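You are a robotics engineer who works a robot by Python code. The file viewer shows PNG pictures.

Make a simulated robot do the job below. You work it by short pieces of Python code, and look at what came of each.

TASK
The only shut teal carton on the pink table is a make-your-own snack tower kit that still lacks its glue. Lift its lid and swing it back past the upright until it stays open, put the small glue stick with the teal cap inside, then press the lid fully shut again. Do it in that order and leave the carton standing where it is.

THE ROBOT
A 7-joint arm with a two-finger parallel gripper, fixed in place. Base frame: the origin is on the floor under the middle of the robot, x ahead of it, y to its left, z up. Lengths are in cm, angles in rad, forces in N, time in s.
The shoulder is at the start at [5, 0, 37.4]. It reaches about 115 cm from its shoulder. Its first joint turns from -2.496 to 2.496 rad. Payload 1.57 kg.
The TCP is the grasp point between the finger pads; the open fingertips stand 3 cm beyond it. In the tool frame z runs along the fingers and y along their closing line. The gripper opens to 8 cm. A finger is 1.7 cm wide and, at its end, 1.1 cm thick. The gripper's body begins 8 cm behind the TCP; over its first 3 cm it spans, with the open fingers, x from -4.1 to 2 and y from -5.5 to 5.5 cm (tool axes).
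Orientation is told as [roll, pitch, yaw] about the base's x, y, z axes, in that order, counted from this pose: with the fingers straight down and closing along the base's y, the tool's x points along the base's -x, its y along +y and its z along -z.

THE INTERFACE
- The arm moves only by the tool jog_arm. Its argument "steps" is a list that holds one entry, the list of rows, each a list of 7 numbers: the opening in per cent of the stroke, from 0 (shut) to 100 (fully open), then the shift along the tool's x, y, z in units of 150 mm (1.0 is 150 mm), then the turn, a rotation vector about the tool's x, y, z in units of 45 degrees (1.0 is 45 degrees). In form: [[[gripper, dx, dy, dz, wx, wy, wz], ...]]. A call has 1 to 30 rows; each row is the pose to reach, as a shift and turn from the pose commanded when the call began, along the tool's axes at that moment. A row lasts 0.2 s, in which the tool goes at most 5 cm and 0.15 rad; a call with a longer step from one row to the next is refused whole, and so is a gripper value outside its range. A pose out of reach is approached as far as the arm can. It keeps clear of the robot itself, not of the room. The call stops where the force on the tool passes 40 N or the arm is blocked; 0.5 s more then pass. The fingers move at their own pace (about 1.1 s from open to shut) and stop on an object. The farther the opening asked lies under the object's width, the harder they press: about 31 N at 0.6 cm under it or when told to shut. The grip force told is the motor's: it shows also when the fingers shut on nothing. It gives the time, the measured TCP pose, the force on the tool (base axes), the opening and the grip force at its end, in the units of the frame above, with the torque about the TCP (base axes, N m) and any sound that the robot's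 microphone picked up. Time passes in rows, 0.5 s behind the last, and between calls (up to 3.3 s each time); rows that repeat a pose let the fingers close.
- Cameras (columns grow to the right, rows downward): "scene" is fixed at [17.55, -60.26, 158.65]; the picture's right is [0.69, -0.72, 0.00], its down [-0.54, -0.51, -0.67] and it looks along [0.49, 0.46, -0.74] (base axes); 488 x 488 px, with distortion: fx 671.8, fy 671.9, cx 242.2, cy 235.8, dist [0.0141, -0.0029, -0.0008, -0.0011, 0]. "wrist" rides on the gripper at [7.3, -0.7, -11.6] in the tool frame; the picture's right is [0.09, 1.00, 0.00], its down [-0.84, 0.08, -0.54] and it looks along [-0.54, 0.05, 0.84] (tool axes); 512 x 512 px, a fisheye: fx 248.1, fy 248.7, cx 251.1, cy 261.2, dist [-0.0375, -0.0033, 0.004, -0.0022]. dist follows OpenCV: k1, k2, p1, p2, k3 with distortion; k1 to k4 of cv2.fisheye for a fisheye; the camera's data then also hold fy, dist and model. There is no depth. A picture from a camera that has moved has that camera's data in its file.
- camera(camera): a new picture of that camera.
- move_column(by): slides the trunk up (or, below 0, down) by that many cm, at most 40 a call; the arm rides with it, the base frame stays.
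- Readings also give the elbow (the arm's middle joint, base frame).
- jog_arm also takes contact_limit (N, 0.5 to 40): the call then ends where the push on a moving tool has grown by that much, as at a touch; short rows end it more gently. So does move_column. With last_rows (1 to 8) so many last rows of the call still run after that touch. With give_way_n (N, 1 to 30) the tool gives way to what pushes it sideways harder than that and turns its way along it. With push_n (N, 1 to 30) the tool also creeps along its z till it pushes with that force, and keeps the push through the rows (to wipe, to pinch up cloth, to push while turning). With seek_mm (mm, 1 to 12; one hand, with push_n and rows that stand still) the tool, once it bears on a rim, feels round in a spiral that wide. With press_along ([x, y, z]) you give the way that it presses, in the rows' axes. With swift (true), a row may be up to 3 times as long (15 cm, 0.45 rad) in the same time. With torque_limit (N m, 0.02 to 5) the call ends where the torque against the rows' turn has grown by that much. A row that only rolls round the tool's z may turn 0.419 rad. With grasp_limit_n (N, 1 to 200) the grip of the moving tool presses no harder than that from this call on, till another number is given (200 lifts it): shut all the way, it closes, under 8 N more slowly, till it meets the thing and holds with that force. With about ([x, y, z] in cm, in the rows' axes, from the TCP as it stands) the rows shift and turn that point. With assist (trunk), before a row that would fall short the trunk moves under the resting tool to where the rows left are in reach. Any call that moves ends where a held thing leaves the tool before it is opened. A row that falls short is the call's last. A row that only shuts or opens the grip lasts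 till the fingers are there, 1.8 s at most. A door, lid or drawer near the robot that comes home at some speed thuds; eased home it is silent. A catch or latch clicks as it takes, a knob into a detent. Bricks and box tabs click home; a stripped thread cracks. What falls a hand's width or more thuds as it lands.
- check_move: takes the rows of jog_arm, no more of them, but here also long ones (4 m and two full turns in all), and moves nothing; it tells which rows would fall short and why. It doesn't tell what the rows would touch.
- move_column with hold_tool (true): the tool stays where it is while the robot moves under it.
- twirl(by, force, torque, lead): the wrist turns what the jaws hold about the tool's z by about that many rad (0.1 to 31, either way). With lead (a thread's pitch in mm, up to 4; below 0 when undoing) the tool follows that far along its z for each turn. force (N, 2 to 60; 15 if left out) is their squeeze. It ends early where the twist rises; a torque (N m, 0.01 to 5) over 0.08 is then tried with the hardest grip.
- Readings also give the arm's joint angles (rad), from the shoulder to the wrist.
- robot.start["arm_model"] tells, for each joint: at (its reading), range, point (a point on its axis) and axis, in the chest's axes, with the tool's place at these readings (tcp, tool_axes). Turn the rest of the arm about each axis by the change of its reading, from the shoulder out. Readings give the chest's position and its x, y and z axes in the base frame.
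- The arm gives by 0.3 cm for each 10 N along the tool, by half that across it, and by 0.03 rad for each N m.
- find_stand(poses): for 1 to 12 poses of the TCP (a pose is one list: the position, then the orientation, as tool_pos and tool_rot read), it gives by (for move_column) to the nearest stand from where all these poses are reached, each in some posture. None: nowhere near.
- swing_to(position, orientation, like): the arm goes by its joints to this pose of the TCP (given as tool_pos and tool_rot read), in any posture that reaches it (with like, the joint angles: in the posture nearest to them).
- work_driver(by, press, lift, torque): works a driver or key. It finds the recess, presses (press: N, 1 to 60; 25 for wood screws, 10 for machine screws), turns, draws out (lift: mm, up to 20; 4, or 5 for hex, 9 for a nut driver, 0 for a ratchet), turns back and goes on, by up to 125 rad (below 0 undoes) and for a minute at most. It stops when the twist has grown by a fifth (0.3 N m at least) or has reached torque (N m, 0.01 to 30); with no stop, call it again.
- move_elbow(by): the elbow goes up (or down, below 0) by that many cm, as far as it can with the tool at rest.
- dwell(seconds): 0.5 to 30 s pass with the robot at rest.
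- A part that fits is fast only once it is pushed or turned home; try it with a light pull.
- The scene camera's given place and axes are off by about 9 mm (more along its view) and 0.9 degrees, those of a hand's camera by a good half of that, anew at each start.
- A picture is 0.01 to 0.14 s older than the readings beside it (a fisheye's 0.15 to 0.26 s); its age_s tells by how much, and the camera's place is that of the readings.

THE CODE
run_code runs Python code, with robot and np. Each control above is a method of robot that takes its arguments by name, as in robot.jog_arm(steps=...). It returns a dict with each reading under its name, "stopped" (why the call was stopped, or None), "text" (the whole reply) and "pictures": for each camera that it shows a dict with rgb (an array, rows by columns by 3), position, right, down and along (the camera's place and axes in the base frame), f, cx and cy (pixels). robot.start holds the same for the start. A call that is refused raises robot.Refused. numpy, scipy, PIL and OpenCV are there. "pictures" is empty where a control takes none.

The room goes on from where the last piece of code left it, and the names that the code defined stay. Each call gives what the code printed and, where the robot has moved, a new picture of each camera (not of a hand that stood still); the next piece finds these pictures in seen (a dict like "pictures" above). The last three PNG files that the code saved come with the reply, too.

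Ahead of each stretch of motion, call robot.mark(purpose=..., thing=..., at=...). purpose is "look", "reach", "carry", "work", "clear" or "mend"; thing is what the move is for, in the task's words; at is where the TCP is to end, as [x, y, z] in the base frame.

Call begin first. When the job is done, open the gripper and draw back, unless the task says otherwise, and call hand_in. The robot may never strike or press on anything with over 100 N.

Request:
begin()

```text
The code runs in /workdir/runs/start0.
t: 0.0
tool_pos: [39.61, 0.12, 73.68]
tool_rot: [-0.001, 0.001, -0.001]
force: [0.0, 0.6, -0.8]
wrist_torque: [0.04, 0.01, 0.03]
finger_gap: 7.99
grip_force: 0.2
joint angles: [-0.012, -0.012, 0.005, 0.321, -0.01, 0.63, 0.01]
elbow: [15.96, -0.34, 98.82]
trunk travel left (down, up): [-9.4, 11.6]
chest position: [0.16, 0.06, 45.92]
chest axes: [[1.0, 0.0, -0.0004], [0.0, 1.0, -0.001], [0.0004, 0.001, 1.0]]
at 0 s; pictures: scene, wrist
```

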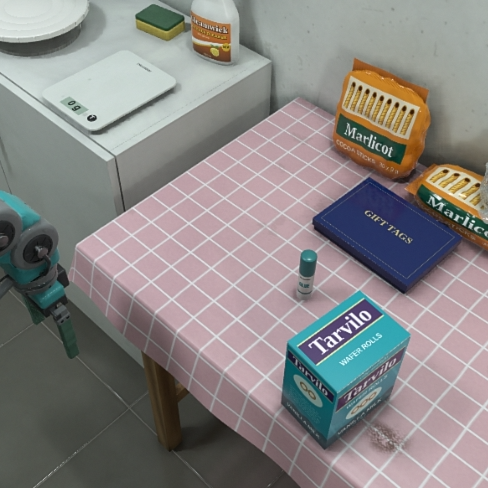

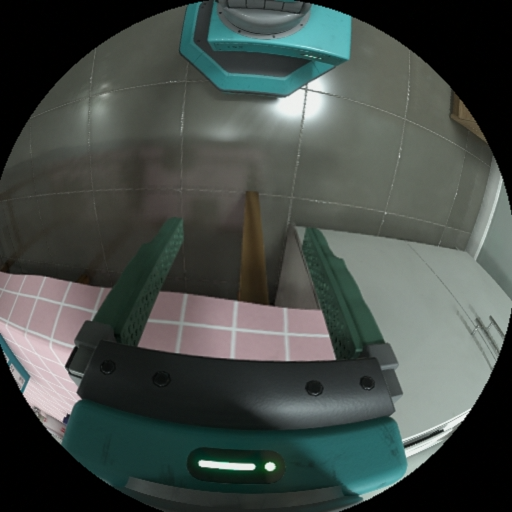

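```python
from PIL import Image
import cv2, json
s=robot.start
print({k:v for k,v in s.items() if k not in('pictures','text')})
for k,p in s['pictures'].items():
    print(k,{a:b for a,b in p.items() if a!='rgb'})
im=s['pictures']['scene']['rgb']
def crop(im,x0,y0,x1,y1,sc,name):
    c=cv2.resize(im[y0:y1,x0:x1],None,fx=sc,fy=sc,interpolation=cv2.INTER_CUBIC)
    Image.fromarray(c).save(name)
crop(im,260,240,430,460,6,'a.png')
crop(im,0,0,488,488,2,'b.png')
crop(s['pictures']['wrist']['rgb'],0,0,512,512,2,'c.png')
```

```text
{'stopped': None, 't': 0.0, 'tool_pos': [39.61, 0.12, 73.68], 'tool_rot': [-0.001, 0.001, -0.001], 'force': [0.0, 0.6, -0.8], 'wrist_torque': [0.04, 0.01, 0.03], 'finger_gap': 7.99, 'grip_force': 0.2, 'joint angles': [-0.012, -0.012, 0.005, 0.321, -0.01, 0.63, 0.01], 'elbow': [15.96, -0.34, 98.82], 'trunk travel left (down, up)': [-9.4, 11.6], 'chest position': [0.16, 0.06, 45.92], 'chest axes': [[1.0, 0.0, -0.0004], [0.0, 1.0, -0.001], [0.0004, 0.001, 1.0]], 'arm_model': {'at': [-0.01309, -0.01292, 0.00506, 0.32184, -0.01065, 0.63094, 0.00977], 'range': [[-2.46091, 2.46091], [-0.41888, 0.64577], [-0.62832, 0.62832], [-0.29671, 0.64577], [-2.86234, 2.86234], [-0.68068, 0.68068], [-3.00197, 3.00197]], 'point': [[4.98, -0.04, -8.47], [4.69, -0.06, 14.42], [4.13, -0.12, 28.8], [15.69, -0.23, 53.15], [22.52, -0.17, 55.43], [39.62, 0.01, 49.44], [39.62, 0.02, 43.44]], 'axis': [[0.0004, 0.001, -1.0], [-0.0392, 2.9997, 0.0029], [1.9983, 0.026, 0.0789], [-0.0538, 3.9994, 0.0444], [0.9484, 0.0092, 0.3171], [-0.0302, 2.9998, 0.0029], [0.0007, 0.001, -1.0]], 'slides': [False, False, False, False, False, False, False], 'tcp': [39.63, 0.03, 27.94], 'tool_axes': [[-1.0, -0.0004, -0.0007], [-0.0004, 1.0, 0.001], [0.0007, 0.001, -1.0]]}}
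scene {'position': array([ 17.55, -60.26, 158.65]), 'right': array([ 0.6912, -0.7227,  0.    ]), 'down': array([-0.5352, -0.5118, -0.672 ]), 'along': array([ 0.4857,  0.4645, -0.7405]), 'f': 671.8, 'cx': 242.2, 'cy': 235.8, 'fy': 671.9, 'dist': array([ 0.0141, -0.0029, -0.0008, -0.0011,  0.    ]), 'model': 'radial', 'age_s': 0.028}
wrist {'position': array([32.38, -0.53, 85.44]), 'right': array([-9.230e-02,  9.957e-01, -2.000e-04]), 'down': array([0.8368, 0.0777, 0.542 ]), 'along': array([ 0.5397,  0.0498, -0.8403]), 'f': 248.1, 'cx': 251.1, 'cy': 261.2, 'fy': 248.7, 'dist': array([-0.0375, -0.0033,  0.004 , -0.0022]), 'model': 'fisheye', 'age_s': 0.235}
at 0 s; pictures: a.png, b.png, c.png
```

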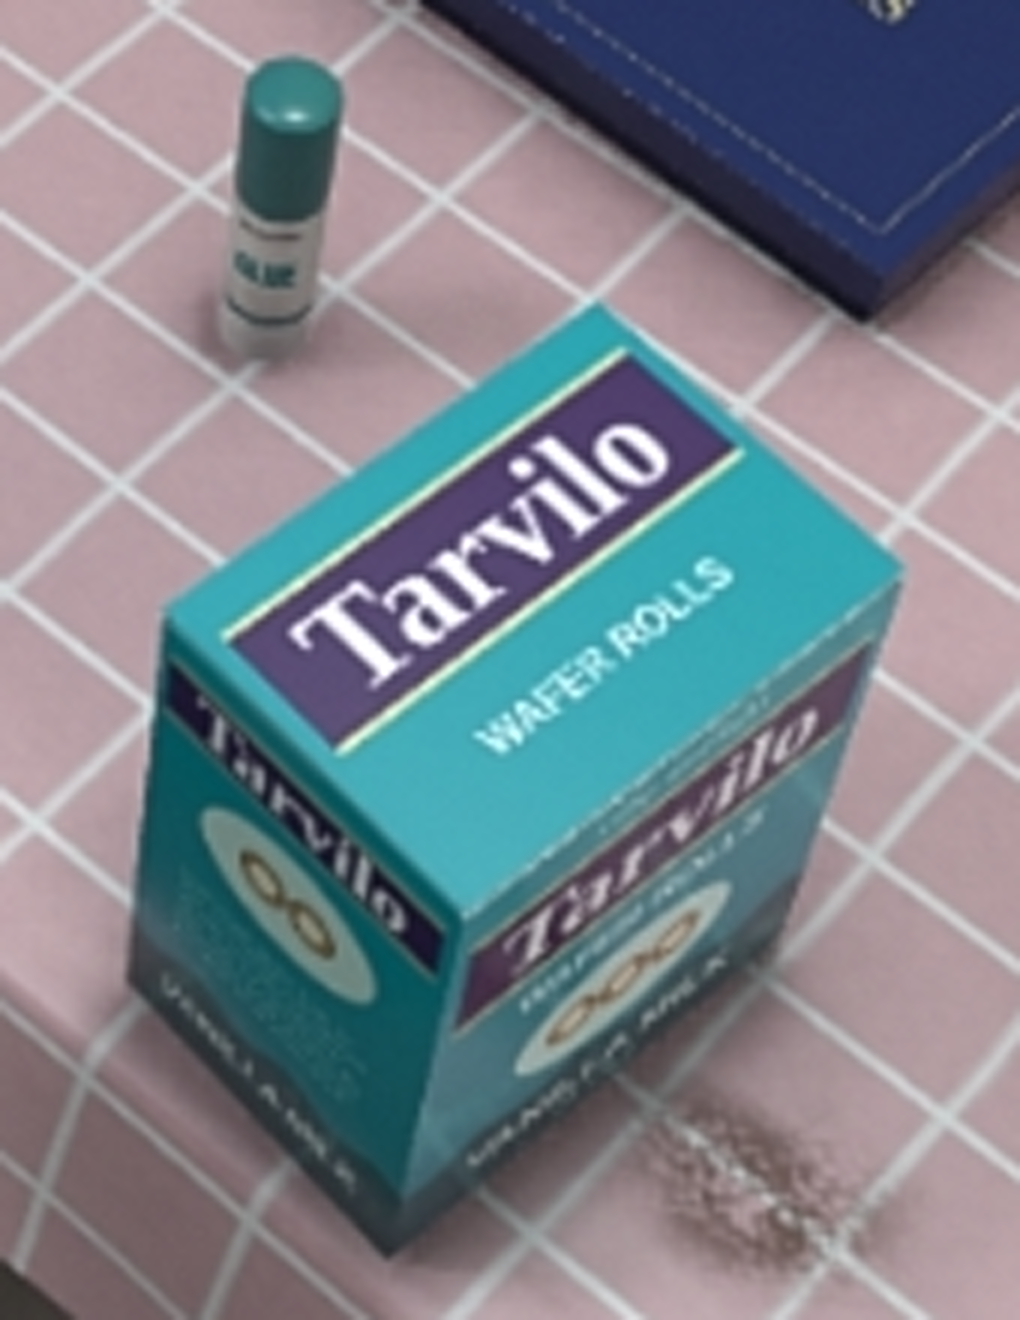

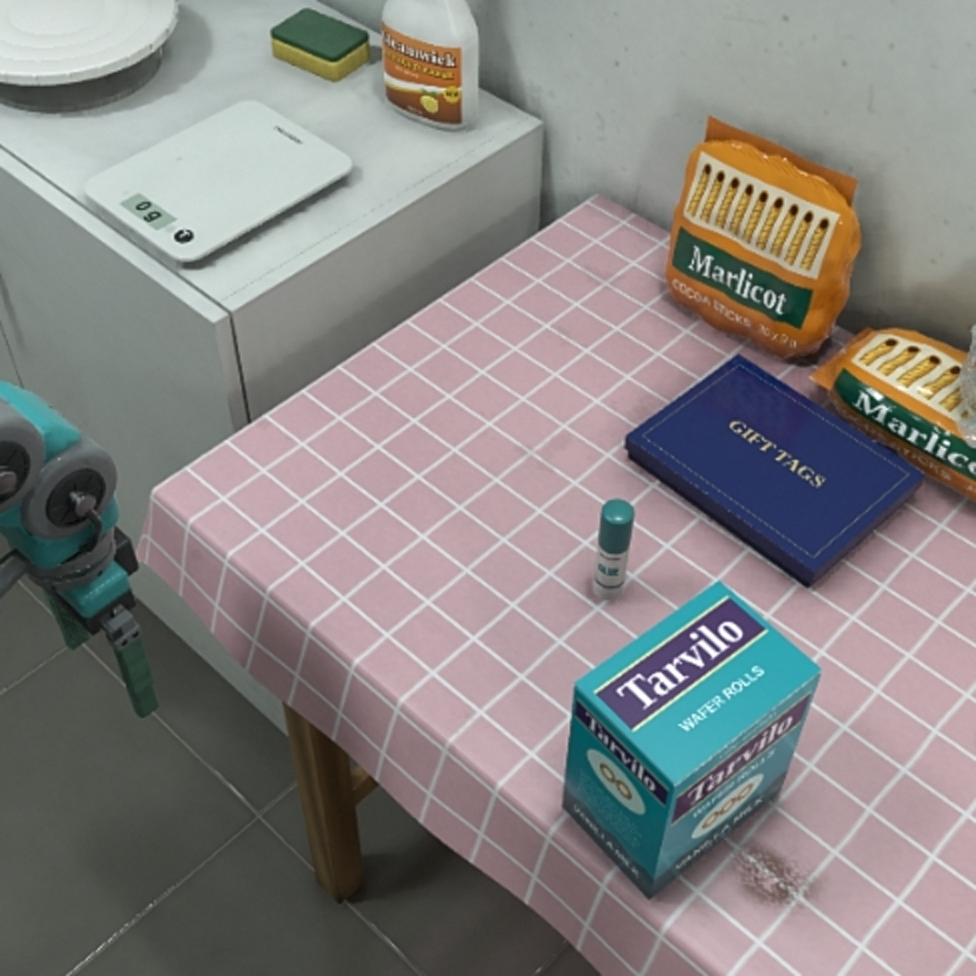

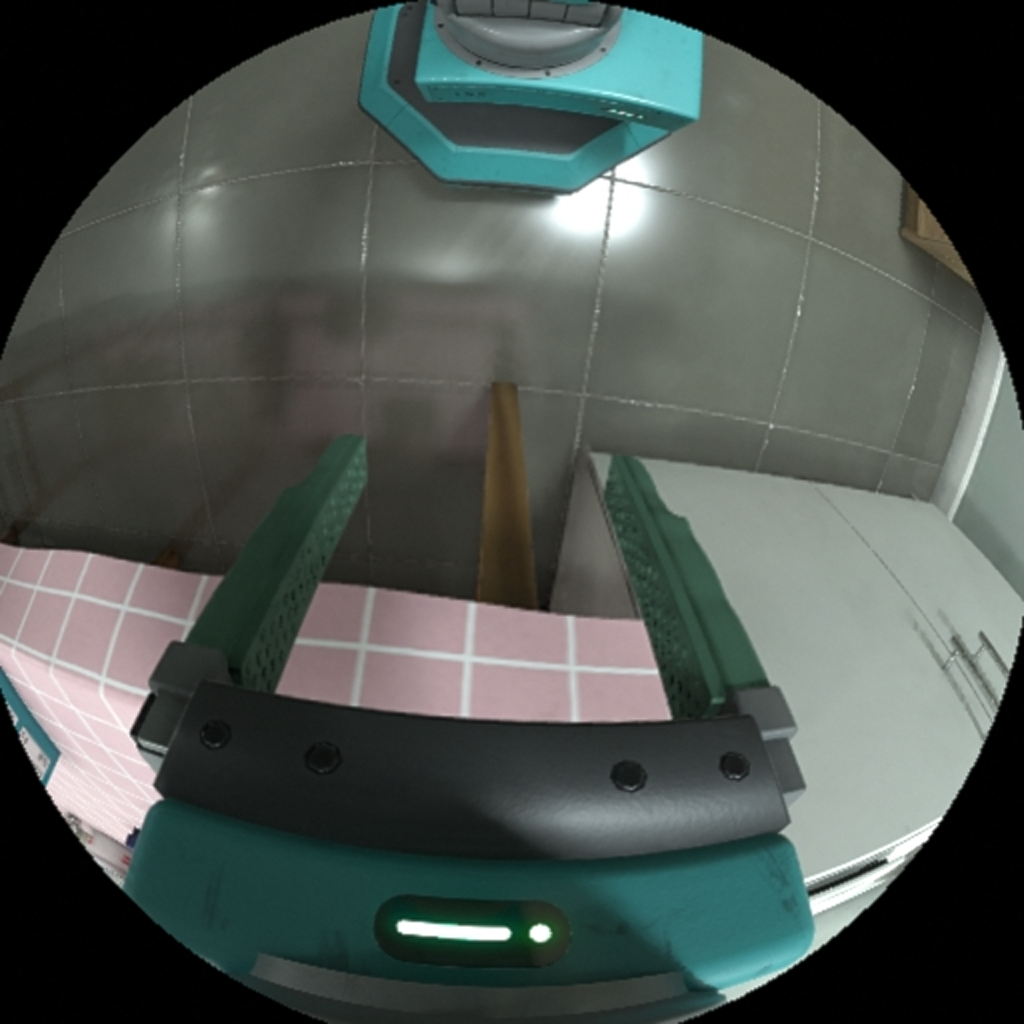

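```python
def avg(cam,n=8):
    L=[]
    for i in range(n):
        r=robot.camera(camera=cam); p=r['pictures'][cam]; L.append(p['rgb'].astype(np.float32))
    p=dict(p); p['rgb']=np.clip(np.mean(L,0),0,255).astype(np.uint8); return p
S0=avg('scene',8); W0=avg('wrist',4)
def crop(im,x0,y0,x1,y1,sc,name,gam=1.0):
    c=cv2.resize(im[y0:y1,x0:x1],None,fx=sc,fy=sc,interpolation=cv2.INTER_LANCZOS4)
    if gam!=1: c=(255*(c/255.)**gam).astype(np.uint8)
    Image.fromarray(c).save(name)
crop(S0['rgb'],325,320,425,420,10,'a.png')
crop(W0['rgb'],0,260,180,440,6,'b.png')
crop(S0['rgb'],275,280,375,380,10,'c.png')
def ray(p,u,v):
    K=np.array([[p['f'],0,p['cx']],[0,p['fy'],p['cy']],[0,0,1]])
    pt=np.array([[[u,v]]],float)
    if p['model']=='fisheye':
        x=(u-p['cx'])/p['f'];y=(v-p['cy'])/p['fy'];td=np.hypot(x,y);t=td;k=p['dist']
        for i in range(30): t=td/(1+k[0]*t**2+k[1]*t**4+k[2]*t**6+k[3]*t**8)
        c=np.array([np.sin(t)*x/max(td,1e-9),np.sin(t)*y/max(td,1e-9),np.cos(t)])
    else:
        x,y=cv2.undistortPoints(pt,K,np.array(p['dist']))[0,0]; c=np.array([x,y,1])
    d=c[0]*np.array(p['right'])+c[1]*np.array(p['down'])+c[2]*np.array(p['along'])
    return np.array(p['position']),d/np.linalg.norm(d)
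def proj(p,X):
    X=np.array(X,float)-p['position']; c=np.array([X@p['right'],X@p['down'],X@p['along']]);k=p['dist']
    if p['model']=='fisheye':
        r=np.hypot(c[0],c[1]);t=np.arctan2(r,c[2]);td=t*(1+k[0]*t**2+k[1]*t**4+k[2]*t**6+k[3]*t**8)
        return np.array([p['cx']+p['f']*td*c[0]/r,p['cy']+p['fy']*td*c[1]/r])
    x,y=c[0]/c[2],c[1]/c[2];r2=x*x+y*y;g=1+k[0]*r2+k[1]*r2*r2
    return np.array([p['cx']+p['f']*(x*g+2*k[2]*x*y+k[3]*(r2+2*x*x)),p['cy']+p['fy']*(y*g+k[2]*(r2+2*y*y)+2*k[3]*x*y)])
def onz(p,u,v,z):
    o,d=ray(p,u,v); return o+d*(z-o[2])/d[2]
def tri(obs):
    A=np.zeros((3,3));b=np.zeros(3);R=[]
    for p,u,v in obs:
        o,d=ray(p,u,v);M=np.eye(3)-np.outer(d,d);A+=M;b+=M@o;R.append((o,M))
    X=np.linalg.solve(A,b);return X,[np.linalg.norm(M@(X-o)) for o,M in R]
np.set_printoptions(precision=2,suppress=True)
f=lambda x,y:(260+(x+.5)/6-.5,240+(y+.5)/6-.5)
top=[f(166,608),f(598,303),f(905,570),f(463,915)]
bot=[f(127,985),None,f(778,955),f(390,1258)]
for z in (70,72,74,76,78):
    print(z,[onz(S0,*b,z) for b in bot if b], onz(S0,76.5,245,z), onz(S0,*f(262,325),z))
print(tri([(S0,*bot[0]),(W0,30,376)]))
```

```text
70 [array([ 55.77, -31.46,  70.  ]), array([ 67.32, -42.38,  70.  ]), array([ 54.78, -40.43,  70.  ])] [53.99 14.88 70.  ] [ 73.32 -20.89  70.  ]
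72 [array([ 54.91, -32.11,  72.  ]), array([ 66.2 , -42.78,  72.  ]), array([ 53.94, -40.88,  72.  ])] [53.16 13.18 72.  ] [ 72.07 -21.77  72.  ]
74 [array([ 54.04, -32.76,  74.  ]), array([ 65.08, -43.19,  74.  ]), array([ 53.1 , -41.33,  74.  ])] [52.34 11.49 74.  ] [ 70.81 -22.66  74.  ]
76 [array([ 53.18, -33.41,  76.  ]), array([ 63.95, -43.59,  76.  ]), array([ 52.26, -41.77,  76.  ])] [51.52  9.79 76.  ] [ 69.55 -23.55  76.  ]
78 [array([ 52.32, -34.06,  78.  ]), array([ 62.83, -43.99,  78.  ]), array([ 51.42, -42.22,  78.  ])] [50.7  8.1 78. ] [ 68.29 -24.44  78.  ]
(array([ 56.66, -30.79,  75.63]), [np.float64(3.657561123446165), np.float64(3.6575611234461505)])
at 0 s; pictures: a.png, b.png, c.png
```

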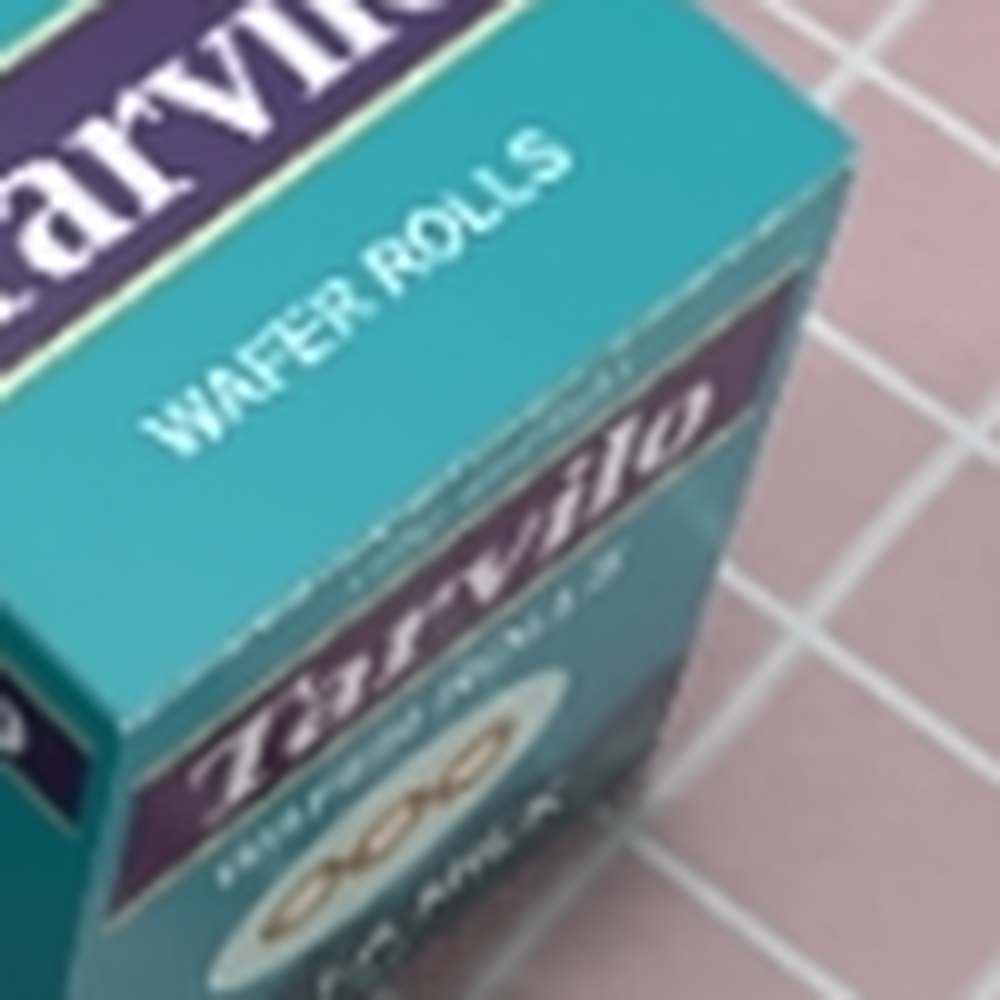

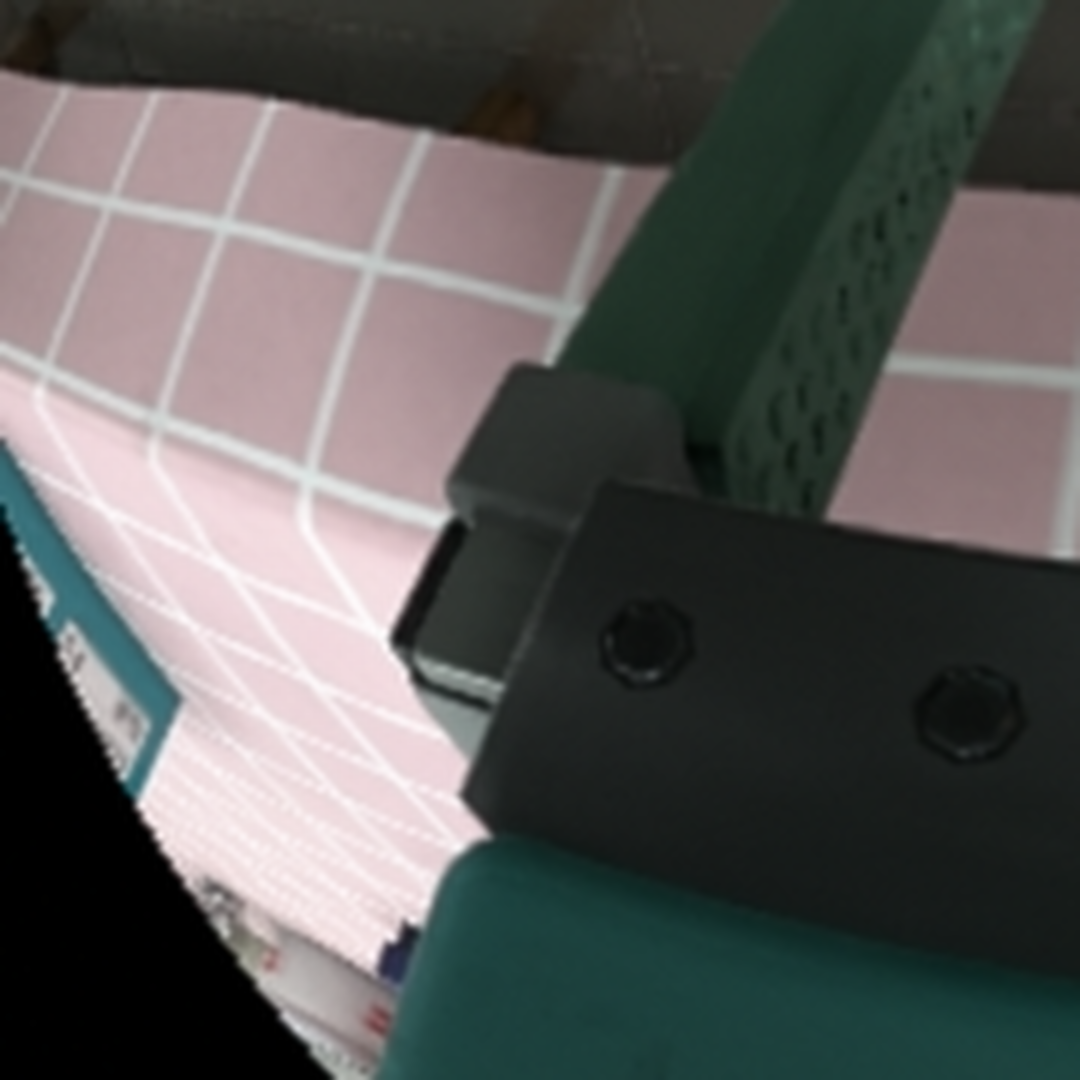

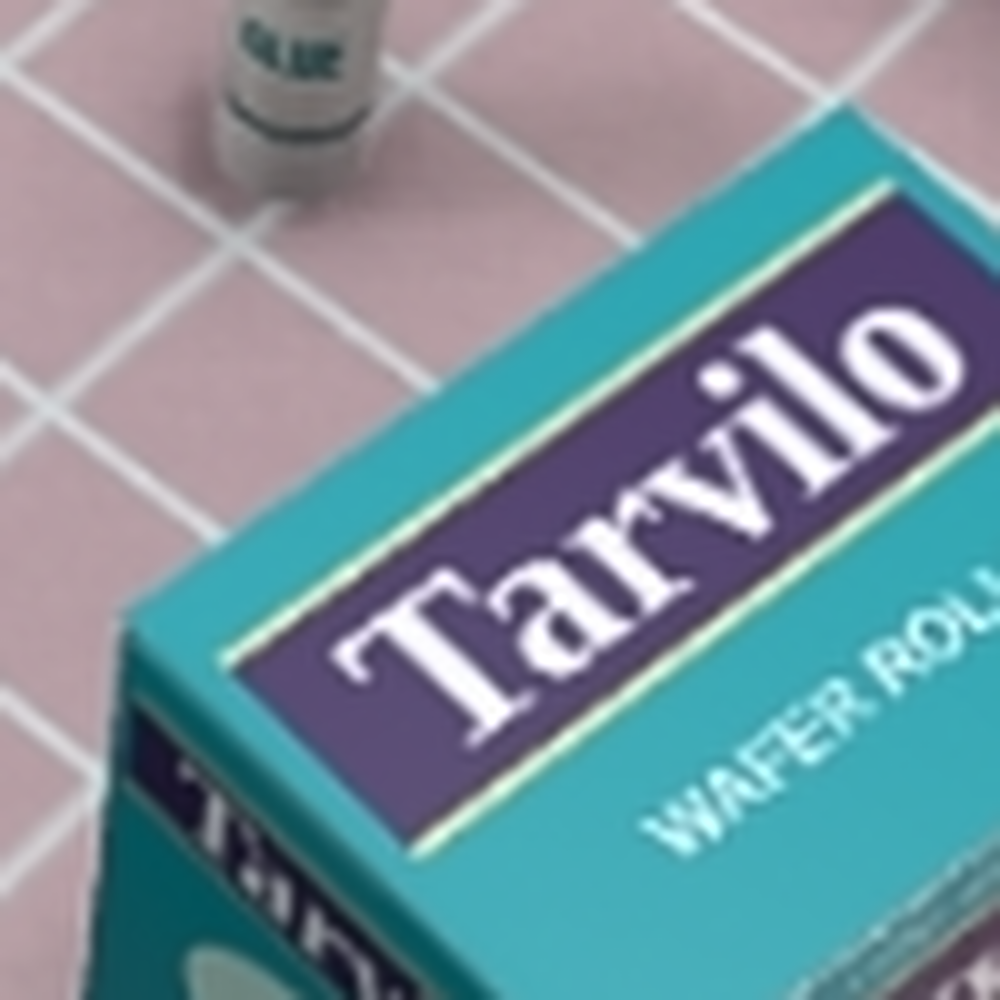

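```python
from scipy.optimize import least_squares
from scipy.spatial.transform import Rotation as Rot
def corners(q):
    cx,cy,yaw,L,D,z0,H=q
    ex=np.array([np.cos(yaw),np.sin(yaw),0]);ey=np.array([-np.sin(yaw),np.cos(yaw),0])
    B=[np.array([cx,cy,z0])+a*L/2*ex+b*D/2*ey for a,b in((-1,1),(1,1),(1,-1),(-1,-1))]
    return B,[b+[0,0,H] for b in B]
def res(q):
    B,T=corners(q);r=[]
    for X,u in zip(B+T,bot+top):
        if u: r+=list(proj(S0,X)-u)
    r+=list(proj(W0,B[1])-(30,376))
    return r
o=least_squares(res,[60,-38,-.15,12,8.5,74,14]);print(o.x,o.fun);q=o.x
print(corners(q))
zt=q[5]
g=onz(S0,*f(262,325),zt);print(g)
for h in (7,8,9): print(h,onz(S0,*f(293,92),zt+h))
print(onz(S0,76.5,245,zt),onz(S0,299,97,zt))
print(proj(S0,[39.61,-4.5,70.68]),proj(S0,[39.61,4.6,70.68]))
crop(S0['rgb'],0,180,130,380,5,'a.png')
crop(S0['rgb'],350,345,400,395,20,'b.png')
```

```text
[ 58.77 -38.44  -0.14  12.08   8.52  75.69  15.38] [ 0.68  0.03 -0.04 -0.4  -0.18  1.59 -0.21 -0.15  0.05  0.52 -0.4   0.41
  0.07 -0.97  0.46  1.15]
([array([ 53.37, -33.39,  75.69]), array([ 65.34, -35.05,  75.69]), array([ 64.17, -43.49,  75.69]), array([ 52.2 , -41.83,  75.69])], [array([ 53.37, -33.39,  91.07]), array([ 65.34, -35.05,  91.07]), array([ 64.17, -43.49,  91.07]), array([ 52.2 , -41.83,  91.07])])
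[ 69.74 -23.41  75.69]
7 [ 71.41 -22.39  82.69]
8 [ 70.7  -22.89  83.69]
9 [ 69.99 -23.39  84.69]
[51.65 10.05 75.69] [107.78   9.91  75.69]
[ 76.49 359.89] [ 41.27 325.39]
at 0 s; pictures: a.png, b.png
```

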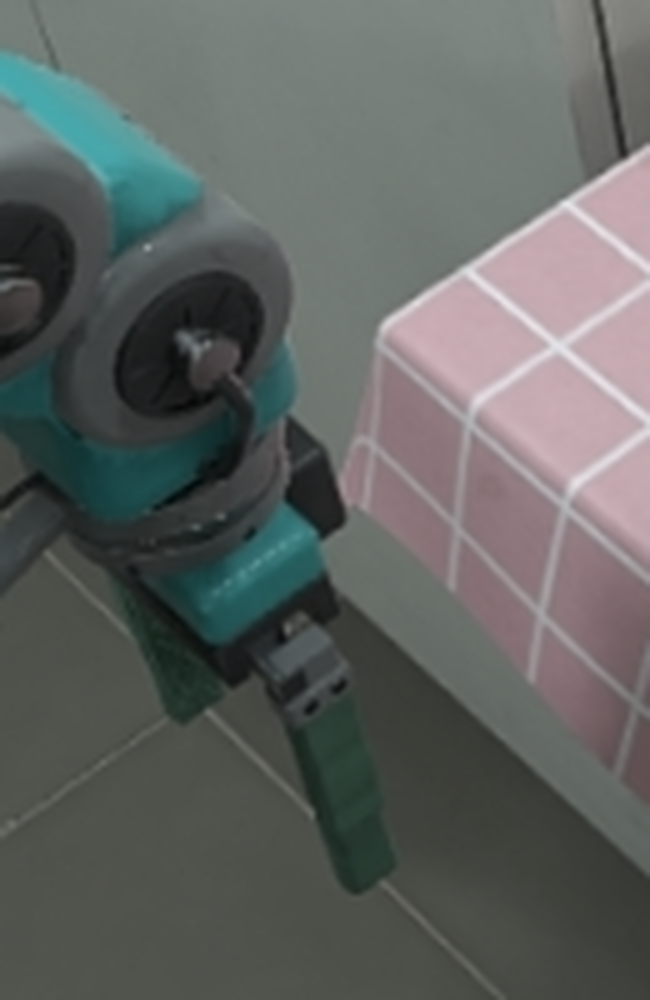

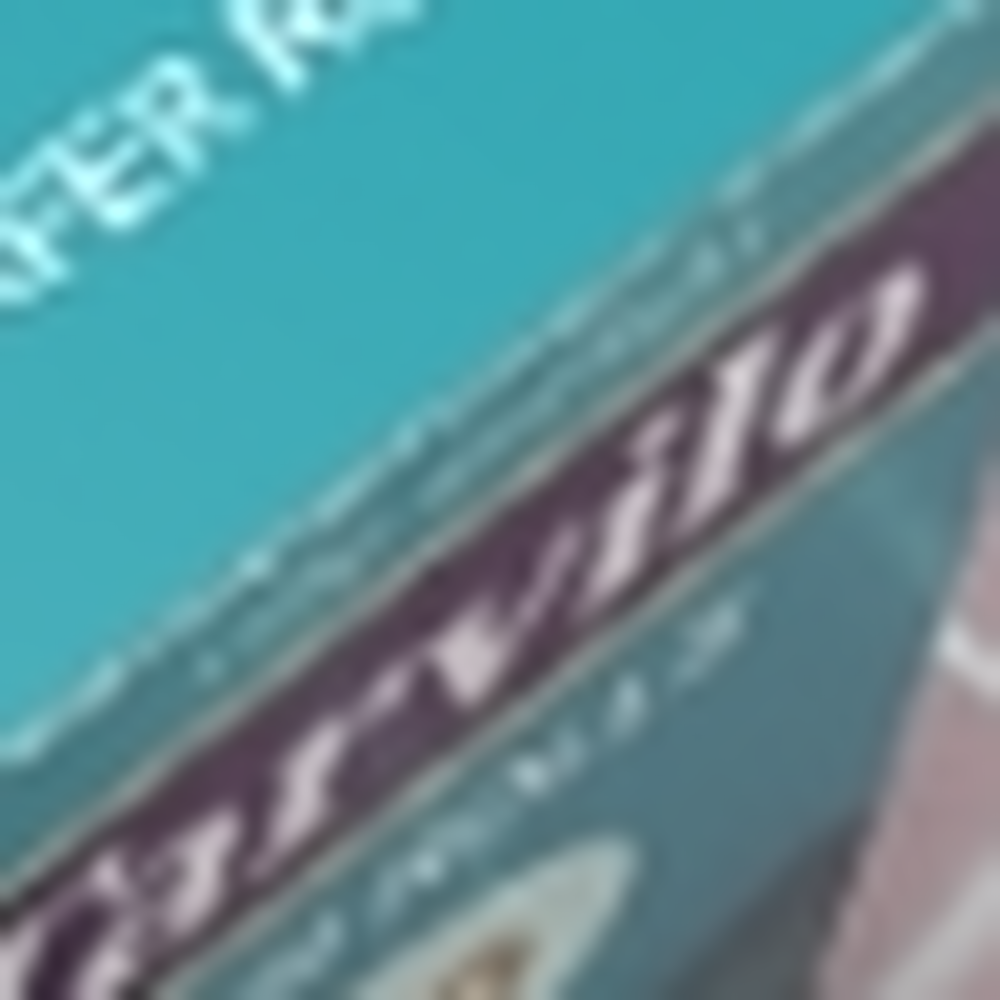

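```python
S0=avg('scene',24)
def rect(p,O,U,V,nu,nv,sc=60):
    us=np.arange(int(nu*sc))/sc;vs=np.arange(int(nv*sc))/sc
    gu=np.linspace(0,nu,25);gv=np.linspace(0,nv,25)
    G=np.array([[proj(p,O+a*U+b*V) for a in gu] for b in gv])
    from scipy.interpolate import RectBivariateSpline as RB
    mx=RB(gv,gu,G[...,0])(vs,us).astype(np.float32);my=RB(gv,gu,G[...,1])(vs,us).astype(np.float32)
    return cv2.remap(p['rgb'],mx,my,cv2.INTER_CUBIC)
B,T=corners(q);yaw=q[2]
ex=np.array([np.cos(yaw),np.sin(yaw),0]);ey=np.array([-np.sin(yaw),np.cos(yaw),0]);ez=np.array([0,0,1.])
a=rect(S0,T[3]-ex+2*ez,ex,-ez,14,7,70);b=rect(S0,T[0]+ey*3+2*ez,-ey,-ez,14,7,70)
Image.fromarray(np.vstack([a,b])).save('a.png')
R0=np.diag([-1.,1,-1])
def R_of(rpy): return Rot.from_euler('xyz',rpy).as_matrix()@R0
def rpy_of(R): return Rot.from_matrix(R@R0.T).as_euler('xyz')
def Rdir(yaw,down,roll):
    # yaw of fingers, angle below level, roll: 0 = camera under, +90 = camera to the right(-y), 180 on top
    y,d,r=np.radians([yaw,down,roll])
    z=np.array([np.cos(y)*np.cos(d),np.sin(y)*np.cos(d),-np.sin(d)])
    left=np.array([-np.sin(y),np.cos(y),0]);under=np.cross(left,z)
    x=np.cos(r)*under-np.sin(r)*left
    return np.c_[x,np.cross(z,x),z]
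tip=np.array([58.2,-42.8,90.5])
for d in (-15,0,20,40,60,80):
    out=[]
    for y in (-40,-10,10,25,40,55,70,82):
        R=Rdir(y,d,90);P=tip-3*R[:,2]
        r=robot.find_stand(poses=[[float(v) for v in list(P)+list(rpy_of(R))]])
        out.append((y,r.get('by')))
    print(d,out)
print(r)
```

```text
-15 [(-40, 0.0), (-10, 0.0), (10, 0.0), (25, 10.0), (40, 10.0), (55, None), (70, None), (82, None)]
0 [(-40, 0.0), (-10, 0.0), (10, 10.0), (25, 10.0), (40, 10.0), (55, None), (70, None), (82, None)]
20 [(-40, 10.0), (-10, 10.0), (10, 10.0), (25, 10.0), (40, None), (55, None), (70, None), (82, None)]
40 [(-40, 10.0), (-10, 10.0), (10, 10.0), (25, None), (40, None), (55, None), (70, None), (82, None)]
60 [(-40, None), (-10, None), (10, None), (25, None), (40, None), (55, None), (70, None), (82, None)]
80 [(-40, None), (-10, None), (10, None), (25, None), (40, None), (55, None), (70, None), (82, None)]
{'stopped': None, 'text': 'by: None', 'by': None, 'pictures': {}}
at 0 s; pictures: scene, wrist, a.png
```

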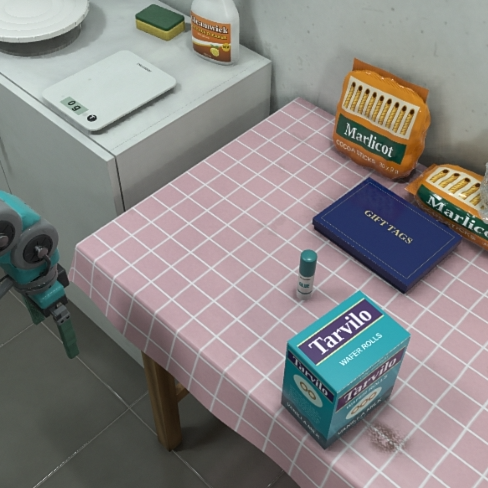

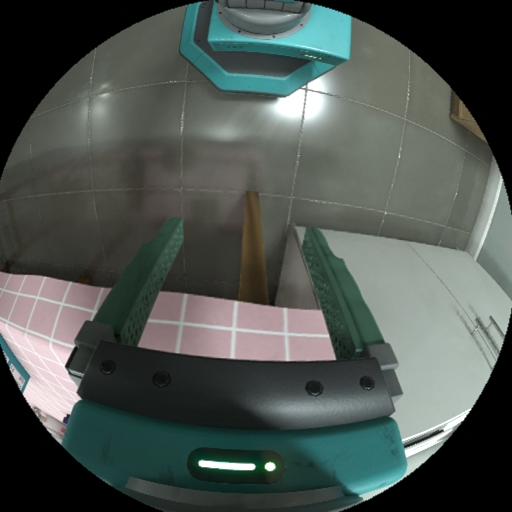

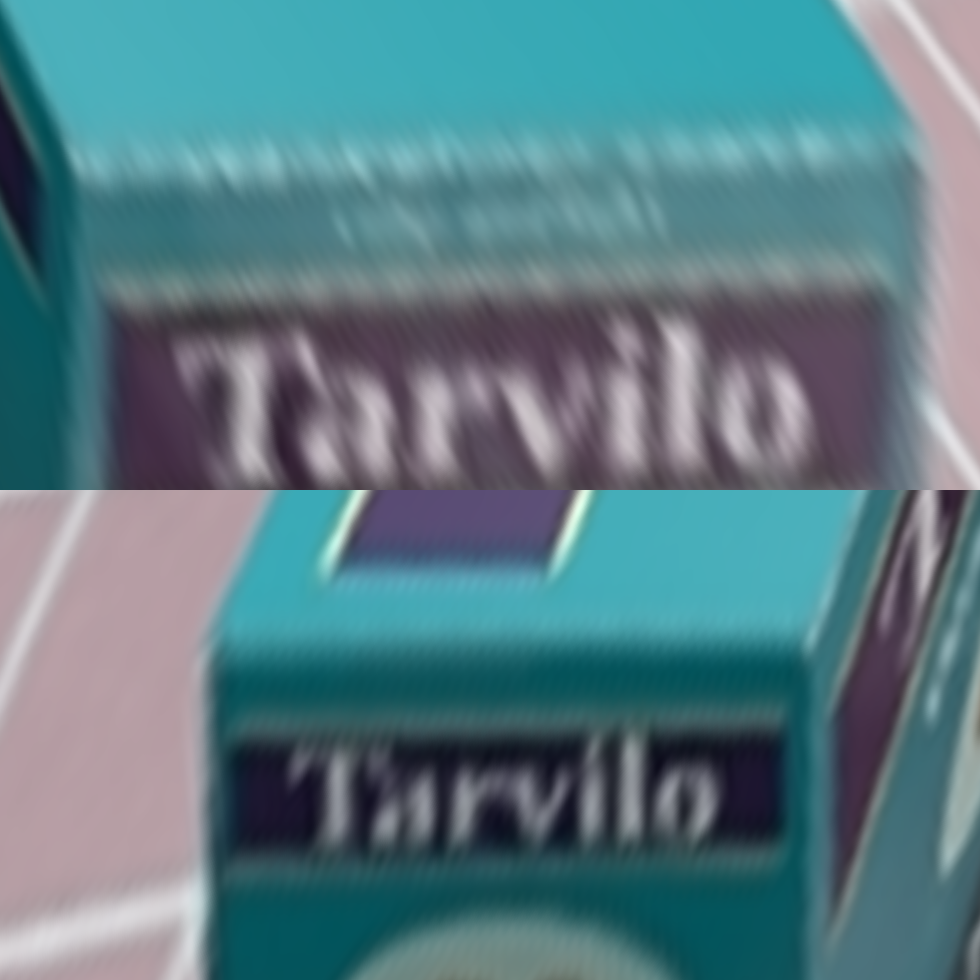

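```python
AM=robot.start['arm_model'];at0=np.array(AM['at']);rng=np.array(AM['range']);PT=np.array(AM['point']);AX=np.array(AM['axis'])
ch0=np.array(robot.start['chest position'])
def fk(j,col=0,pts=False):
    R=np.eye(3);t=np.zeros(3);L=[]
    for i in range(7):
        L.append(R@PT[i]+t+ch0+[0,0,col])
        Ri=Rot.from_rotvec(AX[i]*(j[i]-at0[i])).as_matrix()
        t=R@(PT[i]-Ri@PT[i])+t;R=R@Ri
    P=R@np.array(AM['tcp'])+t+ch0+[0,0,col];RR=R@np.array(AM['tool_axes']).T
    return (P,RR,np.array(L)) if pts else (P,RR)
def ik(P,R,j0,col=0,w=0.3):
    j0=np.clip(j0,rng[:,0]+1e-4,rng[:,1]-1e-4);sc=np.linalg.norm(AX,axis=1)
    def r(j):
        p,RR=fk(j,col);return np.r_[p-P,30*Rot.from_matrix(RR@R.T).as_rotvec(),w*(j-j0)*sc]
    o=least_squares(r,j0,bounds=(rng[:,0],rng[:,1]));return o.x,np.linalg.norm(o.fun[:6])
from scipy.spatial.transform import Slerp
def sim(Pa,Ra,Pb,Rb,j,col,n=12,v=True):
    sl=Slerp([0,1],Rot.from_matrix([Ra,Rb]))
    for t in np.linspace(0,1,n+1)[1:]:
        j,e=ik(Pa+(Pb-Pa)*t,sl(t).as_matrix(),j,col)
        if v:print(j,round(e,2))
    return j,e
Pa=np.array([39.61,.12,83.68])
for roll in (0,-90,90):
    j,e=sim(Pa,R0,np.array([44,-46,92.]),Rdir(15,10,roll),at0,10,v=False);print(roll,j,e);print(fk(j,10,True)[2][3:])
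# reach at glue and in the carton
for name,P in (('glue',[69.8,-23.4,83]),('box',[58.8,-38.4,89]),('above',[58.8,-38.4,100])):
  for d in (30,40,50,60,70,80):
    y=-20 if name=='glue' else -8
    print(name,d,*ik(np.array(P),Rdir(y,d,-175),np.array([.5,.1,0,.1,0.3,.3,2.5]),11.5),*ik(np.array(P),Rdir(y,d,0),np.array([.5,.1,0,.1,0.3,.3,0]),11.5))
```

```text
0 [ 0.66  0.18  0.46  0.07  0.7   0.64 -1.24] 0.014286857175092973
[[ 13.54 -30.62  88.53]
 [ 13.19 -37.33  91.13]
 [ 23.54 -51.46  95.73]
 [ 29.25 -49.93  94.69]]
-90 [0.72 0.18 0.43 0.09 0.73 0.63 0.31] 0.006016195633767884
[[ 12.63 -30.83  89.34]
 [ 12.58 -37.62  91.75]
 [ 23.55 -51.48  95.73]
 [ 29.25 -49.95  94.69]]
90 [ 0.63  0.18  0.47  0.05  0.69  0.65 -2.79] 0.026151850050841786
[[ 14.14 -30.51  88.01]
 [ 13.59 -37.16  90.72]
 [ 23.54 -51.46  95.72]
 [ 29.25 -49.92  94.68]]
glue 30 [ 0.54  0.14 -0.12  0.24  0.29  0.23  2.98] 0.005746601568843756 [ 0.48  0.14 -0.09  0.24  0.21  0.23 -0.06] 0.00490367059007392
glue 40 [ 0.62  0.15 -0.15  0.19  0.34  0.34  3.  ] 0.6743611968460069 [ 0.49  0.16 -0.09  0.19  0.17  0.35 -0.  ] 0.0015271828505547796
glue 50 [ 0.09  0.19  0.14  0.1  -0.25  0.49  3.  ] 0.02216675814821677 [ 0.47  0.19 -0.07  0.11  0.12  0.48  0.03] 0.006484465989942679
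glue 60 [ 0.24  0.26  0.06 -0.04 -0.09  0.66  3.  ] 0.8930568540311908 [ 0.35  0.26 -0.   -0.04 -0.    0.66  0.  ] 0.8086736054367344
glue 70 [ 0.26  0.25  0.05 -0.02 -0.08  0.68  3.  ] 3.965487855545164 [ 0.34  0.25  0.   -0.02 -0.    0.68  0.  ] 3.896133831537699
glue 80 [ 0.27  0.24  0.04  0.01 -0.08  0.68  3.  ] 7.295997478011335 [ 0.34  0.24  0.    0.01 -0.    0.68  0.  ] 7.234295682586318
box 30 [0.64 0.13 0.18 0.2  0.37 0.38 2.23] 0.003909340452752148 [ 0.61  0.13  0.2   0.2   0.33  0.38 -0.81] 0.00673968320010922
box 40 [0.7  0.15 0.1  0.14 0.35 0.47 2.41] 0.003449857893185435 [ 0.7   0.15  0.1   0.14  0.35  0.47 -0.64] 0.004052558054726259
box 50 [0.7  0.2  0.06 0.02 0.32 0.61 2.57] 0.03306374791714665 [ 0.73  0.2   0.05  0.02  0.34  0.61 -0.47] 0.02981295843123367
box 60 [ 0.68  0.22  0.04 -0.02  0.25  0.68  2.62] 2.3857410294158767 [ 0.68  0.22  0.04 -0.02  0.25  0.68 -0.44] 2.3825660292086974
box 70 [0.68 0.2  0.02 0.02 0.18 0.68 2.61] 5.345319777337845 [ 0.68  0.2   0.02  0.02  0.18  0.68 -0.45] 5.342457643012753
box 80 [0.66 0.19 0.01 0.04 0.1  0.68 2.59] 8.490790153739898 [ 0.66  0.19  0.01  0.04  0.1   0.68 -0.46] 8.488102633497954
above 30 [0.71 0.17 0.1  0.03 0.46 0.54 2.55] 0.02528747041876297 [ 0.74  0.17  0.09  0.03  0.49  0.54 -0.5 ] 0.020272073020194462
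above 40 [ 0.69  0.19  0.09 -0.03  0.39  0.63  2.64] 2.252531449925924 [ 0.69  0.19  0.09 -0.03  0.39  0.63 -0.41] 2.2491848076896876
above 50 [ 0.67  0.19  0.07 -0.03  0.31  0.67  2.66] 4.910637065658522 [ 0.67  0.19  0.07 -0.03  0.31  0.67 -0.4 ] 4.907522569739545
above 60 [ 0.68  0.17  0.04 -0.01  0.25  0.68  2.65] 7.690254656694465 [ 0.68  0.17  0.04 -0.01  0.25  0.68 -0.4 ] 7.687399591644772
above 70 [0.68 0.16 0.02 0.02 0.19 0.68 2.63] 10.719352229058638 [ 0.68  0.16  0.02  0.02  0.19  0.68 -0.42] 10.716682447709578
above 80 [0.66 0.15 0.01 0.04 0.1  0.68 2.61] 13.898973347840506 [ 0.66  0.15  0.01  0.04  0.1   0.68 -0.45] 13.896376803372926
at 0 s; pictures: none, as the robot has not moved
```

```python
CMD={'P':np.array([39.61,.12,73.68]),'R':R_of([-.001,.001,-.001]),'g':100.}
def show(r):
    print({k:r.get(k) for k in('t','stopped','tool_pos','tool_rot','force','wrist_torque','finger_gap','grip_force','joint angles','trunk travel left (down, up)')})
    for l in r['text'].split('\n'):
        if any(w in l.lower() for w in('sound','click','thud','short','heard','micro')):print('  >>',l)
def rows_of(poses):
    P0,Rr=CMD['P'],CMD['R']
    return [[float(g)]+[float(v) for v in Rr.T@(P-P0)/15]+[float(v) for v in Rot.from_matrix(Rr.T@R).as_rotvec()/(np.pi/4)] for P,R,g in poses]
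def path(wps,v=3.5,w=0.12,ease=True):
    # smooth path through waypoints (P,R,g)
    from scipy.interpolate import PchipInterpolator as PC
    Ps=[CMD['P']]+[np.array(x[0],float) for x in wps];Rs=[CMD['R']]+[x[1] for x in wps];gs=[CMD['g']]+[x[2] for x in wps]
    s=[0]
    for i in range(len(wps)):
        s.append(s[-1]+max(np.linalg.norm(Ps[i+1]-Ps[i])/v,Rot.from_matrix(Rs[i].T@Rs[i+1]).magnitude()/w,0.3))
    n=int(np.ceil(s[-1]))+(2 if ease else 0)
    wt=np.ones(n)
    if ease and n>=4: wt[[0,-1]]=.35;wt[[1,-2]]=.75
    ts=np.minimum(np.cumsum(wt)/wt.sum()*s[-1],s[-1])
    pc=PC(s,np.array(Ps));sl=Slerp(s,Rot.from_matrix(Rs))
    return [(pc(t),sl(t).as_matrix(),np.interp(t,s,gs)) for t in ts]
def chk(poses): print(len(poses),robot.check_move(steps=[rows_of(poses)])['text'])
def sync(r): CMD['P']=np.array(r['tool_pos']);CMD['R']=R_of(r['tool_rot'])
def run(poses,**kw):
    r=robot.jog_arm(steps=[rows_of(poses)],**kw)
    CMD['P'],CMD['R'],CMD['g']=np.array(poses[-1][0]),poses[-1][1],poses[-1][2]
    e=np.linalg.norm(CMD['P']-r['tool_pos'])
    if r['stopped'] or e>0.6: print('resync, err',e);sync(r)
    show(r);return r
P1=[45.5,-31,93]
robot.mark(purpose='reach',thing='lid of the teal carton',at=P1)
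r=robot.move_column(by=11);show(r);sync(r)
ps=path([(P1,Rdir(-15,20,0),60)],w=.13);chk(ps)
```

```text
{'t': 1.8, 'stopped': None, 'tool_pos': [39.67, 0.27, 84.72], 'tool_rot': [-0.001, 0.001, -0.001], 'force': [0.1, -0.4, 0.7], 'wrist_torque': [-0.03, -0.02, 0.01], 'finger_gap': 7.99, 'grip_force': 0.1, 'joint angles': [-0.016, -0.012, 0.005, 0.321, -0.012, 0.632, 0.012], 'trunk travel left (down, up)': [-20.4, 0.6]}
12 every row is in reach
at 2 s; pictures: scene, wrist
```

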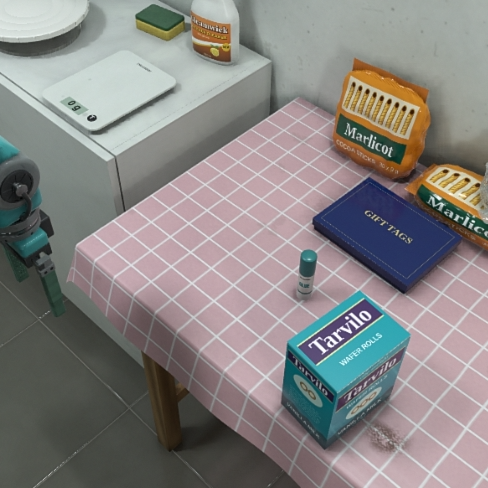

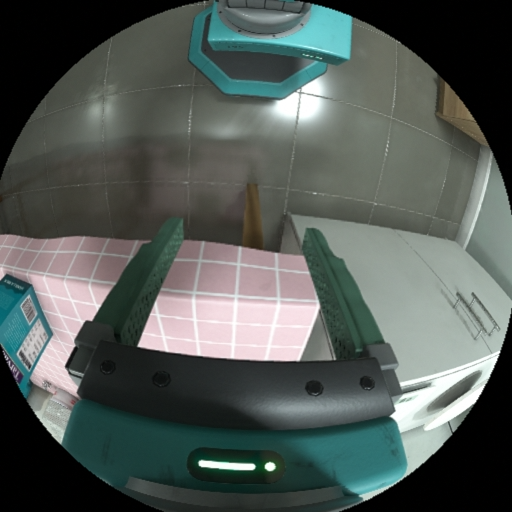

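```python
W1=avg('wrist',4);S1=avg('scene',4)
ps=path([(P1,Rdir(-20,20,0),100)],w=.13)
r=run(ps)
W2=avg('wrist',6);S2=avg('scene',4);r2=r
Image.fromarray(cv2.resize(W2['rgb'],None,fx=2,fy=2,interpolation=cv2.INTER_CUBIC)[::-1,::-1]).save('a.png')
crop(W1['rgb'],0,260,120,440,6,'b.png')
```

```text
{'t': 4.8, 'stopped': None, 'tool_pos': [45.74, -31.12, 92.94], 'tool_rot': [0.014, -1.22, -0.363], 'force': [-1.0, -0.1, -0.7], 'wrist_torque': [0.0, -0.01, -0.01], 'finger_gap': 7.99, 'grip_force': 0.1, 'joint angles': [0.644, -0.101, 0.325, 0.492, -0.435, 0.112, -0.187], 'trunk travel left (down, up)': [-20.4, 0.6]}
at 5 s; pictures: scene, wrist, a.png, b.png
```

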